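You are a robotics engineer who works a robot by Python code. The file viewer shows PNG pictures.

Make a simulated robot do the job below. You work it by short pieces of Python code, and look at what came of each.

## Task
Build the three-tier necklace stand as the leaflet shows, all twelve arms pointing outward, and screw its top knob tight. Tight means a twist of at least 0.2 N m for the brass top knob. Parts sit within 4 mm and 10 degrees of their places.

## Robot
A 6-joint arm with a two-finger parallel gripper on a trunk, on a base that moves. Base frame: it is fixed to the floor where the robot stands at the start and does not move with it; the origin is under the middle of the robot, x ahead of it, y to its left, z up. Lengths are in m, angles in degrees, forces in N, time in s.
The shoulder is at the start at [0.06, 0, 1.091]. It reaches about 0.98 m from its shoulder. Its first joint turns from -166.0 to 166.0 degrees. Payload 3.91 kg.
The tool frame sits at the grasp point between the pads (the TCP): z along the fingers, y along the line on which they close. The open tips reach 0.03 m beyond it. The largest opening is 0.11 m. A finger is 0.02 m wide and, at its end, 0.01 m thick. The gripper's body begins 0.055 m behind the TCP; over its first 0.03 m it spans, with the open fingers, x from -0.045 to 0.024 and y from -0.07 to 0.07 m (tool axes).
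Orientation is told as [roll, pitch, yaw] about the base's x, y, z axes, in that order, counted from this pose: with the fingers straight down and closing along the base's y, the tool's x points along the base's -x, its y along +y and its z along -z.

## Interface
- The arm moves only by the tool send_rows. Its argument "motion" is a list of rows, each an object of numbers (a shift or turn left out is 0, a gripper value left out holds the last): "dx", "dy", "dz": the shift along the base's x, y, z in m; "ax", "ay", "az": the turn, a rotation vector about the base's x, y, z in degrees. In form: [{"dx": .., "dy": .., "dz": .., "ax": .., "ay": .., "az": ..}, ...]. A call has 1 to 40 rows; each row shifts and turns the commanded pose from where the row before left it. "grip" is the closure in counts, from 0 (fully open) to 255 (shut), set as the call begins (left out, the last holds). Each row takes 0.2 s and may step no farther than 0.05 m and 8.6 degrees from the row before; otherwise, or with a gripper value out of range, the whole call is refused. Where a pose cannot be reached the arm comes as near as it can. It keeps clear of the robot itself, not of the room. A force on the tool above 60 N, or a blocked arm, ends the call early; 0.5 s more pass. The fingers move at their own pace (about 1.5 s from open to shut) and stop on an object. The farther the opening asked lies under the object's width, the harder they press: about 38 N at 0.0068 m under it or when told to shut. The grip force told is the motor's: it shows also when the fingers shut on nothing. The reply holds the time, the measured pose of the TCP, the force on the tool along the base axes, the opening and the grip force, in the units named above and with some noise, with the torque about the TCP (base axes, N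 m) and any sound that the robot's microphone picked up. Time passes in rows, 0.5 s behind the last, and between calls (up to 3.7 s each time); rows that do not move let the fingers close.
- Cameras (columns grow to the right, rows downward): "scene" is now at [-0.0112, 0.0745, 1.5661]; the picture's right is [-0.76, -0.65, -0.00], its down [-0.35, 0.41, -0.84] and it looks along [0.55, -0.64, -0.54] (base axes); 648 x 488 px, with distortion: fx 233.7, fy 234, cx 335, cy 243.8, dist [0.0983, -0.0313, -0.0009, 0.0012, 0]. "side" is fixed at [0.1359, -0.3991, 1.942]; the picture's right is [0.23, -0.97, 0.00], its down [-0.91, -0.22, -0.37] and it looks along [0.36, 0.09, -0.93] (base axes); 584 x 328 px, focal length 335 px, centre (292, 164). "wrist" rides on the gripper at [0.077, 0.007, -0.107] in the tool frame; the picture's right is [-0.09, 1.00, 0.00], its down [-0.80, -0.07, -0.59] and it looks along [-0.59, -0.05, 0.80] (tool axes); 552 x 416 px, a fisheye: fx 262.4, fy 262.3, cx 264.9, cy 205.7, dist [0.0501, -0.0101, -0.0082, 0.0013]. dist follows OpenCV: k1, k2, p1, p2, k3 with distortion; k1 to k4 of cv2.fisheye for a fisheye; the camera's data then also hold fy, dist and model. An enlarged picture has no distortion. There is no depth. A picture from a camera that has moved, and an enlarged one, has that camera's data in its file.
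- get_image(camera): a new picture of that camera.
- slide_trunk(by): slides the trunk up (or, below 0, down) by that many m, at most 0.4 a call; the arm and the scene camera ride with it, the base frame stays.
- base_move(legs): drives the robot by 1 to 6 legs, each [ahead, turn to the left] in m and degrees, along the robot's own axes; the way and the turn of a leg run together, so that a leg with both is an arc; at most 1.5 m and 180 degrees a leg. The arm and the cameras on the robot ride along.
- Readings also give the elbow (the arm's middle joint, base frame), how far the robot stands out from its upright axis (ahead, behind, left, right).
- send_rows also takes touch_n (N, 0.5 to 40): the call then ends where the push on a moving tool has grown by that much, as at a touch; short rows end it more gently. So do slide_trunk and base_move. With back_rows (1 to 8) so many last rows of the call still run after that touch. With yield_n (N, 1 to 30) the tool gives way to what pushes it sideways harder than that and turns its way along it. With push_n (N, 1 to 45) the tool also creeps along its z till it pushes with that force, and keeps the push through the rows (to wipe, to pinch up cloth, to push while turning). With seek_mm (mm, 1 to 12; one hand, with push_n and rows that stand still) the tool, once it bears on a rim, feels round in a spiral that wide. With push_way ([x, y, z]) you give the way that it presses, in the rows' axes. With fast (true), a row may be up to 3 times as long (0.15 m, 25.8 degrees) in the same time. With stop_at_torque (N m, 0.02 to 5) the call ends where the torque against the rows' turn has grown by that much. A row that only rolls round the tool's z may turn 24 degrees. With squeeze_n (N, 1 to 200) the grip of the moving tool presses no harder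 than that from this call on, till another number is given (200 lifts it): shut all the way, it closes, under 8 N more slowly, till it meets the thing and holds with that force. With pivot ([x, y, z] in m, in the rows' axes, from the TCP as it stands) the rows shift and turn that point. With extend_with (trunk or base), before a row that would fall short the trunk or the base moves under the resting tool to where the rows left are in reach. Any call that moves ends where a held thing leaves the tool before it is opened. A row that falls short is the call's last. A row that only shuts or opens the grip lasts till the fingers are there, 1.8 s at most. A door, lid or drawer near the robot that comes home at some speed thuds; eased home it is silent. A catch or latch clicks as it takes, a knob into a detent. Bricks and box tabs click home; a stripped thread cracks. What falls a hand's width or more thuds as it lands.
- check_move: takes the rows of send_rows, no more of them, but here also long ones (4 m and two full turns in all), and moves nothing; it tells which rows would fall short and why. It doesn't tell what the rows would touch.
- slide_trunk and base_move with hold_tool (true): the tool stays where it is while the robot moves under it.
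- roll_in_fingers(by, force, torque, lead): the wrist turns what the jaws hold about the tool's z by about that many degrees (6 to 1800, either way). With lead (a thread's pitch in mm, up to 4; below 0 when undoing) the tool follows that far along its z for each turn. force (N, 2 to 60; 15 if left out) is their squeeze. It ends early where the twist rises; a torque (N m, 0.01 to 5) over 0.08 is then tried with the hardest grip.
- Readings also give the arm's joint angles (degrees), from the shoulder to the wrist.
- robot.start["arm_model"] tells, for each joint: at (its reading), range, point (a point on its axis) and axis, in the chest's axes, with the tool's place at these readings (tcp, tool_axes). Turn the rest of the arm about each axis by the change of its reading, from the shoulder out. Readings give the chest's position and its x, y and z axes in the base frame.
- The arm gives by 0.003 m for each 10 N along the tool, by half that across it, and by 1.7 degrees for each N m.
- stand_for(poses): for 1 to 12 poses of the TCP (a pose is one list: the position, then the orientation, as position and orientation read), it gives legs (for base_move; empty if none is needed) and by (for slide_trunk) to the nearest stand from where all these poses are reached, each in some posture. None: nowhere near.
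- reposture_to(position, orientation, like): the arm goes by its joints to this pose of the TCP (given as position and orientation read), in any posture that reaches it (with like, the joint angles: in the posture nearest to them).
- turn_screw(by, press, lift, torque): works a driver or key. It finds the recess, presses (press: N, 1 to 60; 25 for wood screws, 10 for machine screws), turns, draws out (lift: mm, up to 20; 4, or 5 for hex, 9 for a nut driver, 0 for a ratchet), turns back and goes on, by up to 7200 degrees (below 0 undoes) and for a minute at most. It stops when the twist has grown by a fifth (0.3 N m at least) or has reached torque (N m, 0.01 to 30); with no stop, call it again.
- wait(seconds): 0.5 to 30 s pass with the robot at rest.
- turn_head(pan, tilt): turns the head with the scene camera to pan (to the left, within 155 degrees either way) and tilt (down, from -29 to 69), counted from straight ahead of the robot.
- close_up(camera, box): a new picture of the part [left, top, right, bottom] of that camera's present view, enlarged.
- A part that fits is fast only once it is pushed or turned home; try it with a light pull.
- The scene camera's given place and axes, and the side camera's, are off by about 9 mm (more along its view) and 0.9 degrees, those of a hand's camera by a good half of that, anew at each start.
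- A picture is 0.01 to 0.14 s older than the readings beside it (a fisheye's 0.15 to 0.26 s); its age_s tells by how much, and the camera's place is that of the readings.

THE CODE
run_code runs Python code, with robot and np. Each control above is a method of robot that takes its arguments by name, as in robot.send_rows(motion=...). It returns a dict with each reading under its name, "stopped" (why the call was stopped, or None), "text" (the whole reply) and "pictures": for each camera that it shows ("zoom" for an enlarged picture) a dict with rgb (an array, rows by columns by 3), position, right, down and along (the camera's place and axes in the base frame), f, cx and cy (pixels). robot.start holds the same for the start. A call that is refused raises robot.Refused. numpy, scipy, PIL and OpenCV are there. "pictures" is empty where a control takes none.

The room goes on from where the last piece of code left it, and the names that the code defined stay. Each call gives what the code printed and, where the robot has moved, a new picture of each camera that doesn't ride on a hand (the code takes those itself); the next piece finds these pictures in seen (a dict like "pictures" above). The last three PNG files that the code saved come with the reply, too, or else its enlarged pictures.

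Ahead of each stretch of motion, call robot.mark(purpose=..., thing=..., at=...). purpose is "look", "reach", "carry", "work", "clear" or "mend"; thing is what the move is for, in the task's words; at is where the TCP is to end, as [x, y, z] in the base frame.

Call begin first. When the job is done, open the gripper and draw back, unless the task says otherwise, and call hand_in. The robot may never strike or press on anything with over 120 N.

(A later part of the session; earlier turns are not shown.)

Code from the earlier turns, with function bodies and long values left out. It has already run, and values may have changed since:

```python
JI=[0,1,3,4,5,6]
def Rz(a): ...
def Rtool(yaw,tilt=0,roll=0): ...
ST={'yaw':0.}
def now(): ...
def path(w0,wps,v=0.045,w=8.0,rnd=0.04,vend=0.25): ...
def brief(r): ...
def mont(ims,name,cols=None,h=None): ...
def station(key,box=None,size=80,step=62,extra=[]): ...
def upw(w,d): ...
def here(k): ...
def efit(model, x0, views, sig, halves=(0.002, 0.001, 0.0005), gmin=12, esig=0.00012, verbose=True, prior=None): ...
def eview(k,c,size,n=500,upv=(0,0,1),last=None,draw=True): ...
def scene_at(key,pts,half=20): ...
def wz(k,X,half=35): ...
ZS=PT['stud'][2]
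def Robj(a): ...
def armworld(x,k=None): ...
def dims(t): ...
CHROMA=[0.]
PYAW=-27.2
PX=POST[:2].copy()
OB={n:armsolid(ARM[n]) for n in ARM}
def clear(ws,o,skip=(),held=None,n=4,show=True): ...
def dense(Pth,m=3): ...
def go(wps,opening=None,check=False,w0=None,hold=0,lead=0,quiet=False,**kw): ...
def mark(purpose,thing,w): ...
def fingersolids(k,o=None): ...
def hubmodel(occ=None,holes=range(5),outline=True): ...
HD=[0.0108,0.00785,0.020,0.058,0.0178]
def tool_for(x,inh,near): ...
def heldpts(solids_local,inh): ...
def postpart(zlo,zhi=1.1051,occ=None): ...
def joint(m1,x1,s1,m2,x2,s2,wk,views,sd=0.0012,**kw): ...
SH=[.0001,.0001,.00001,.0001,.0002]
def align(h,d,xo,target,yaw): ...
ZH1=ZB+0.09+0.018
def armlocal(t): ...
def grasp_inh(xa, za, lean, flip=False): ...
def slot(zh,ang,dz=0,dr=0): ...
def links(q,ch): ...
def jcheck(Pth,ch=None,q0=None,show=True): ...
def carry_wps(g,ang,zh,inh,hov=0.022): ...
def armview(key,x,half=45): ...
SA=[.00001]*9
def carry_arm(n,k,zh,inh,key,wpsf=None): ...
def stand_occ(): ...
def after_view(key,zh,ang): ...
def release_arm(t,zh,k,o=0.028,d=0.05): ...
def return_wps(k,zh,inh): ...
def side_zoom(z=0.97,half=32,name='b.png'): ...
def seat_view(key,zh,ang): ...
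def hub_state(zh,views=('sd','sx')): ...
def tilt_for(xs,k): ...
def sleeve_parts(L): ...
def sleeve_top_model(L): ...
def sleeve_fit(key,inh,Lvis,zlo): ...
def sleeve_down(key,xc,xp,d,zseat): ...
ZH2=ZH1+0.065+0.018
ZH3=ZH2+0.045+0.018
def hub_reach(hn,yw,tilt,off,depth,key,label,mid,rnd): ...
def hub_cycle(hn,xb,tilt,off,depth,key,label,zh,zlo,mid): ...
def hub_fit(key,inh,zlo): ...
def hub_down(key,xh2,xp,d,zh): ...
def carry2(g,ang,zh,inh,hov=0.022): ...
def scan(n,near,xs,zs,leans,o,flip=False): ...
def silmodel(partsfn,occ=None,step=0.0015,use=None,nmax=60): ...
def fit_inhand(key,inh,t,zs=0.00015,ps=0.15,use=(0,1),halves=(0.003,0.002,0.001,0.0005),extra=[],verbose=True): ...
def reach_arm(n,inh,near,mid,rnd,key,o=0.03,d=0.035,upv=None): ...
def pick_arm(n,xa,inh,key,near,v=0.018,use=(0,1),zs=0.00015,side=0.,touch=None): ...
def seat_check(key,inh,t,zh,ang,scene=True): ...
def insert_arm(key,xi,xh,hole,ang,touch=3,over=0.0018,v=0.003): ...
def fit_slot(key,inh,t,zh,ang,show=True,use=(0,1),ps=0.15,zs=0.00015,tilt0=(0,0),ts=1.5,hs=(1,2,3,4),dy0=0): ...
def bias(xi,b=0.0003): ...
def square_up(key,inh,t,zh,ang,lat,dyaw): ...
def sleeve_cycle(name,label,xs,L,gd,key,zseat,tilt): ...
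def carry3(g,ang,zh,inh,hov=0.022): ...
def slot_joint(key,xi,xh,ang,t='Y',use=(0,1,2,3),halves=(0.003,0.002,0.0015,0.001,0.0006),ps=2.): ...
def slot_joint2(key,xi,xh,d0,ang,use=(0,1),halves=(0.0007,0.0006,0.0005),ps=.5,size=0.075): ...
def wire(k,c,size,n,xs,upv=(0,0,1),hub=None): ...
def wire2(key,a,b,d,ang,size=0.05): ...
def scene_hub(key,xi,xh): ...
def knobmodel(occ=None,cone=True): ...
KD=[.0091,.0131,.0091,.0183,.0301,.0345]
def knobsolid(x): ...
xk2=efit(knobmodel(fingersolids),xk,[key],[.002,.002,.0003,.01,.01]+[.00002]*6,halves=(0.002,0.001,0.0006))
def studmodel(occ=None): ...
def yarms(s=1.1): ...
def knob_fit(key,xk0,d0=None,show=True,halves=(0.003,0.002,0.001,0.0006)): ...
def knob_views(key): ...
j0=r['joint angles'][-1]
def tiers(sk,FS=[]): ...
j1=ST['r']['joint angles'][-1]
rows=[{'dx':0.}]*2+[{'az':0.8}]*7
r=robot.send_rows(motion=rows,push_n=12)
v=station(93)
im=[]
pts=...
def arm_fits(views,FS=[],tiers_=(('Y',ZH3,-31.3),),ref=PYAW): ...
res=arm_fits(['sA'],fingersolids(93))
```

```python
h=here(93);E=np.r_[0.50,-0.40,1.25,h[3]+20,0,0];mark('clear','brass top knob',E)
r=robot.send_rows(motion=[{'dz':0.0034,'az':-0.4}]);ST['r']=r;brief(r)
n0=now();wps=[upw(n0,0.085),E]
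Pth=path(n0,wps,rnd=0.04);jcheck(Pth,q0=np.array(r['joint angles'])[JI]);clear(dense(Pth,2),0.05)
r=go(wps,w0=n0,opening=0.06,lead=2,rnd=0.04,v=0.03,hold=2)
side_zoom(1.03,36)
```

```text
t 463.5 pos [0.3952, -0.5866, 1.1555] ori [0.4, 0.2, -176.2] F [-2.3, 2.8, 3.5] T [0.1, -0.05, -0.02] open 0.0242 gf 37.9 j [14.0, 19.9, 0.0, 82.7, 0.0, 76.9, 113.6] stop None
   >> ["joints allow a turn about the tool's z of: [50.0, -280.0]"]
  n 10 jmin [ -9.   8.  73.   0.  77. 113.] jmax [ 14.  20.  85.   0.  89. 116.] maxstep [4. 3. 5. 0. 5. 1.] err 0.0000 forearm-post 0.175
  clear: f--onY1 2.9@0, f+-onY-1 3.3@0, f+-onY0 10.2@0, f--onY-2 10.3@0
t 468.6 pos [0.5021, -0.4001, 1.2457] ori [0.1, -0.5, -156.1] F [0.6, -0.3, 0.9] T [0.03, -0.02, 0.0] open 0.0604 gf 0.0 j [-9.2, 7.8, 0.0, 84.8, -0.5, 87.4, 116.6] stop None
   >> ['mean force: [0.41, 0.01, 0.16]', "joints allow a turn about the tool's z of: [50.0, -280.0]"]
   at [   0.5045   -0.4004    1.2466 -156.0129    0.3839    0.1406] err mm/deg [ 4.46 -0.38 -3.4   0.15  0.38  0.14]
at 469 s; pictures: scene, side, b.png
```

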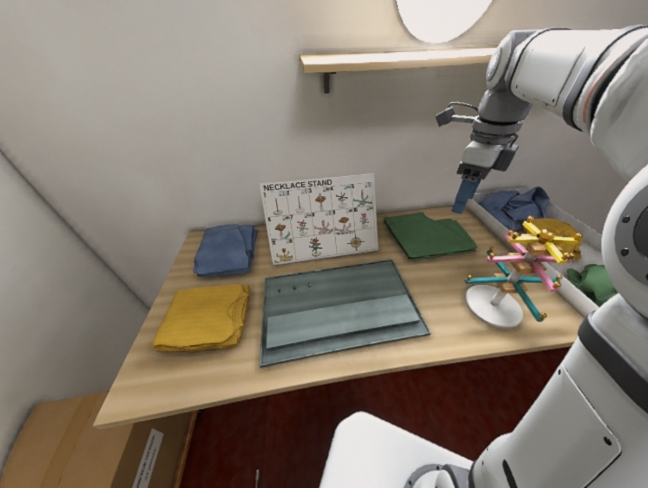

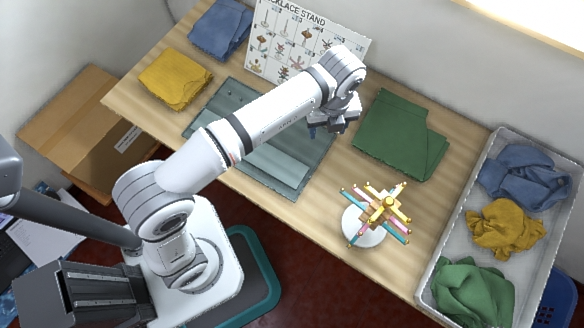

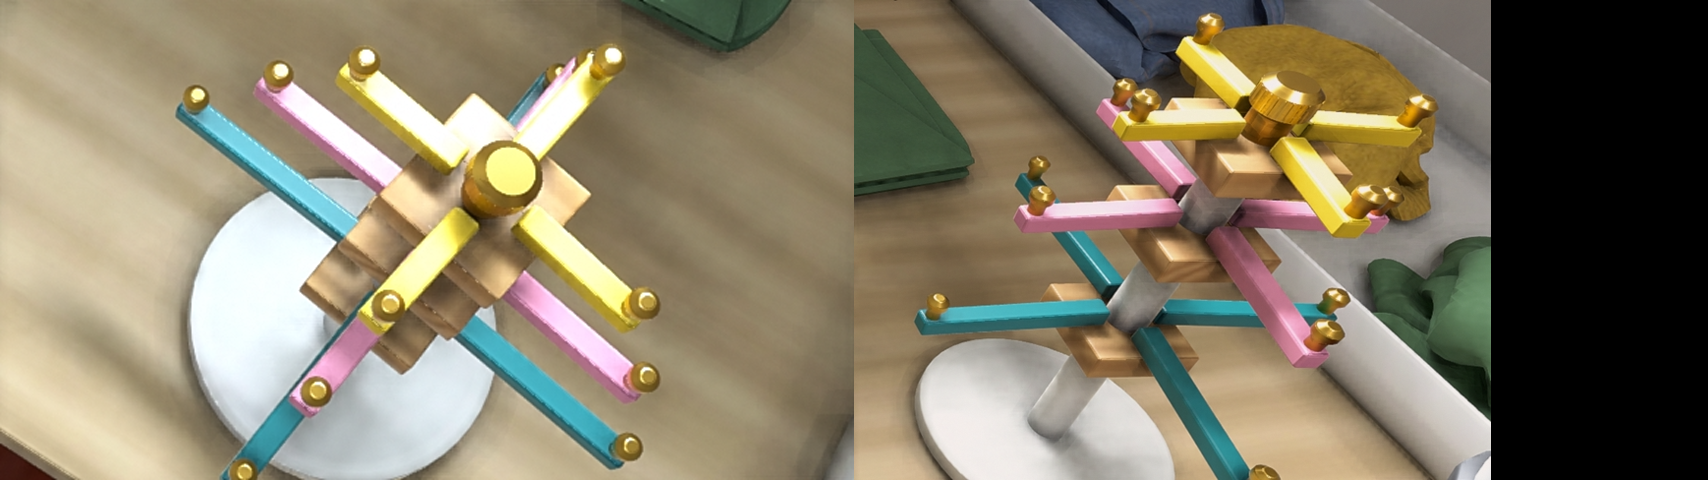

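```python
scene_at('sA',pts,half=17)
for p_ in pts: wz('sd',p_,14)
res=arm_fits(['sA','sd'],[],tiers_=(('Y',ZH3,-31.3),('P',ZH2,-28.5),('T',ZH1,-27.7)))
CHROMA[0]=0.7
for nm,zh,ya in (('hub3',ZH3,-31.3),('hub2',ZH2,-28.5),('hub1',ZH1,-27.7)):
    oc=[V.mean(0)+(V-V.mean(0))*1.15 for n_,Vs in OB.items() if (n_.startswith('on') or n_ in ('hub1','hub2','hub3','long','mid_on','short_on')) and n_!=nm for V in Vs]+knobsolid(np.r_[PX,ZH3,0,0,KD])
    x=efit(hubmodel(lambda k:oc,holes=(0,)),np.r_[PX,zh,ya,0,0,HD],['sA','sd'],[.001,.001,.0005,3,.5,.5]+SH,halves=(0.002,0.001,0.0006),verbose=False);print(nm,x[:6])
xk=efit(knobmodel(lambda k:yarms()),np.r_[PX,ZH3,0,0,xk2[5:]],['sA','sd'],[.001,.001,.001,1,1]+[.00002]*6,halves=(0.002,0.001,0.0006),verbose=False);print('knob',xk[:5])
ims=[eview('sd',res[n_][0][:3]+Robj(res[n_][0][3:6])@[res[n_][0][6]/2,0,.008],res[n_][0][6]+.03,400,last=res[n_][1]) for n_ in res]
from PIL import Image
Image.fromarray(np.vstack([np.hstack(ims[i:i+4]) for i in (0,4,8)])).save('a.png')
mont([eview('sA',[*PX,1.03],0.3,900,draw=False)],'b.png')
```

```text
onY0 peg [ 0.5 -1.7  0.3] centre [ 0.8 -3.3 -1. ] |3.5| yaw -4.0 pitch 3.6 roll -0.1 [30, 38]
onY1 peg [ 0.5 -1.4  0.5] centre [ 0.7 -3.  -0.7] |3.2| yaw -4.5 pitch 3.2 roll -0.9 [48, 40]
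onY-2 peg [ 0.3 -1.1  0.4] centre [ 0.6 -2.7 -0.9] |2.9| yaw -4.1 pitch 3.4 roll -0.9 [41, 48]
onY-1 peg [ 0.8 -0.9  0.4] centre [ 1.2 -2.3 -1.3] |2.9| yaw -3.6 pitch 4.3 roll 0.5 [27, 42]
onP0 peg [ 0.2 -1.1  1.1] centre [ 0.5 -2.2 -1.1] |2.6| yaw -1.9 pitch 3.6 roll -0.2 [30, 0]
onP1 peg [ 0.3 -0.7  0.4] centre [ 0.6 -2.  -1.8] |2.8| yaw -2.1 pitch 3.7 roll 0.0 [52, 37]
onP-2 peg [ 0.8 -0.2  0.5] centre [ 1.1 -1.3 -1.6] |2.3| yaw -2.0 pitch 3.4 roll -0.5 [43, 24]
onP-1 peg [ 1.3 -0.8  1. ] centre [ 1.6 -2.1 -1.2] |2.9| yaw -2.0 pitch 3.7 roll 0.4 [15, 35]
onT0 peg [ 1.1 -0.8  0.7] centre [ 1.4 -1.4 -2.7] |3.4| yaw -0.9 pitch 4.2 roll -1.5 [32, 4]
onT1 peg [ 0.7 -0.6  0.3] centre [ 1.  -1.2 -2.7] |3.2| yaw -0.9 pitch 3.6 roll -1.5 [35, 41]
onT-2 peg [0.6 0.6 0.3] centre [ 0.9 -0.1 -2.9] |3.0| yaw -0.7 pitch 3.9 roll 1.2 [57, 27]
onT-1 peg [ 1.1 -0.1  0.2] centre [ 1.4 -0.6 -3.1] |3.5| yaw -0.5 pitch 4.0 roll 0.3 [22, 25]
hub3 [  0.397   -0.5878   1.1102 -31.2556  -0.2699   0.3026]
hub2 [  0.3969  -0.5881   1.0467 -29.0016   0.2038   0.3267]
hub1 [  0.3972  -0.5879   0.9636 -28.0192   0.4298  -0.1569]
knob [ 0.3974 -0.588   1.1098 -0.2707 -0.3171]
at 469 s; pictures: a.png, b.png
```

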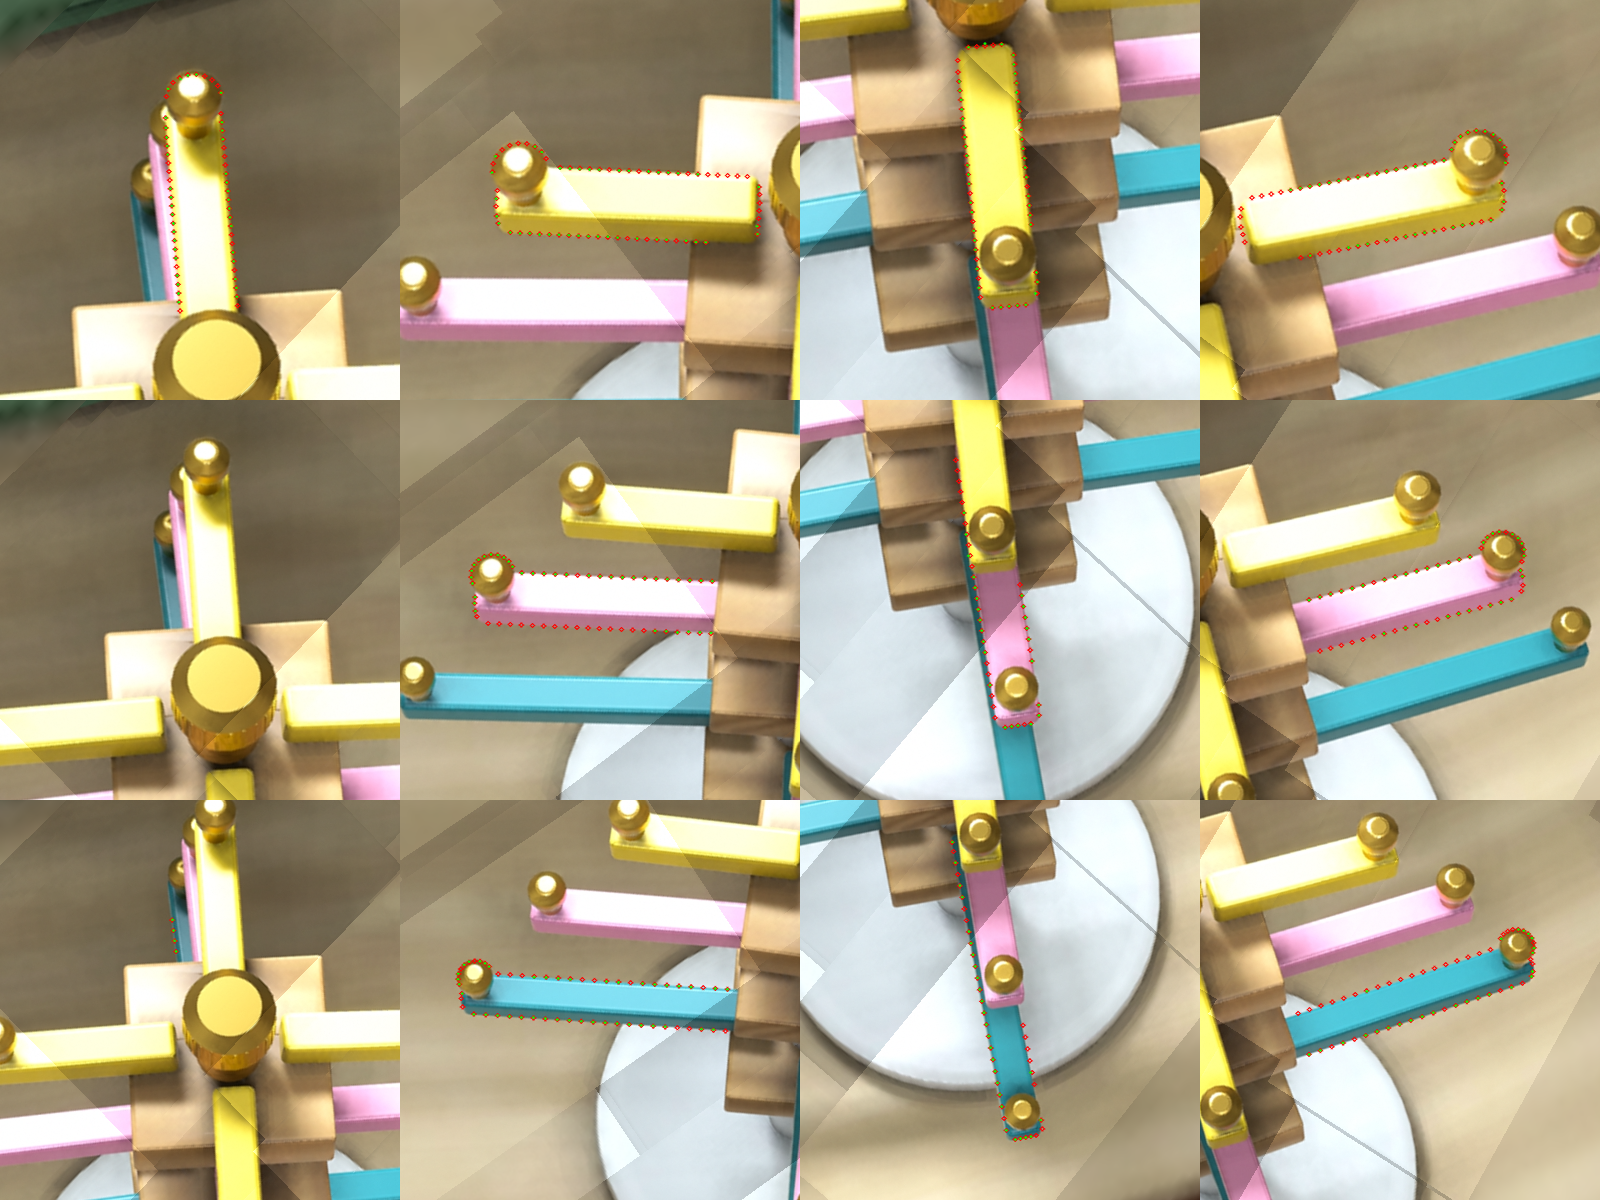

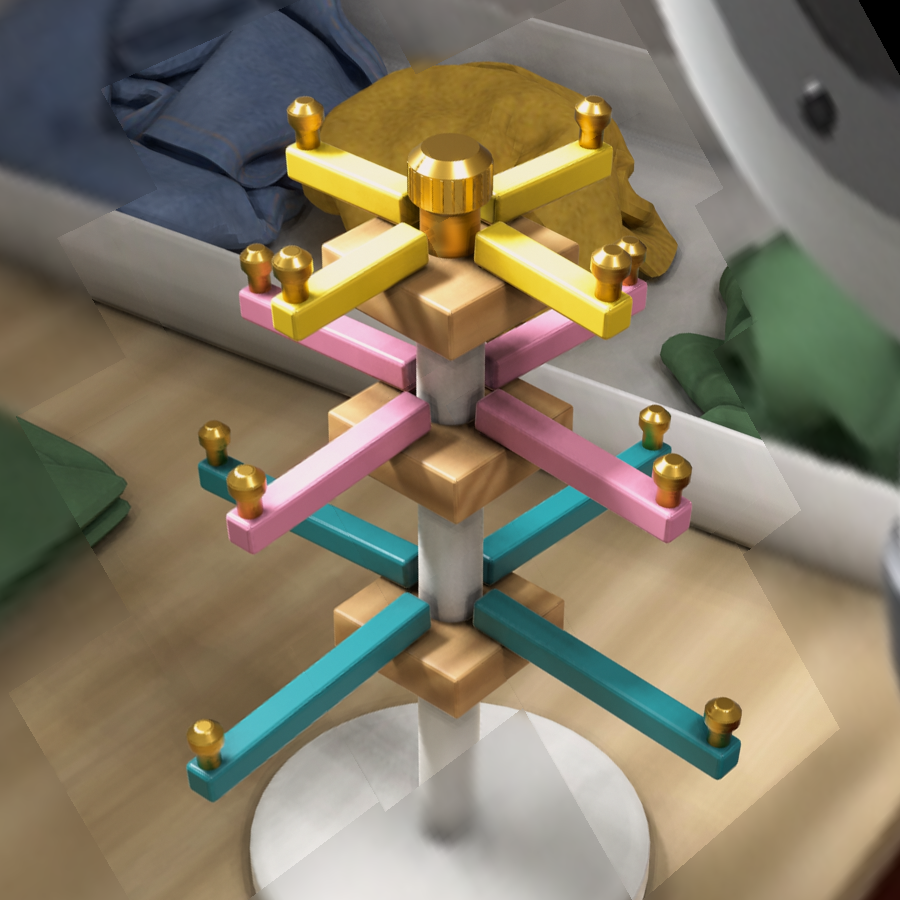

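Request:
hand_in()

```text
Handed in.
```

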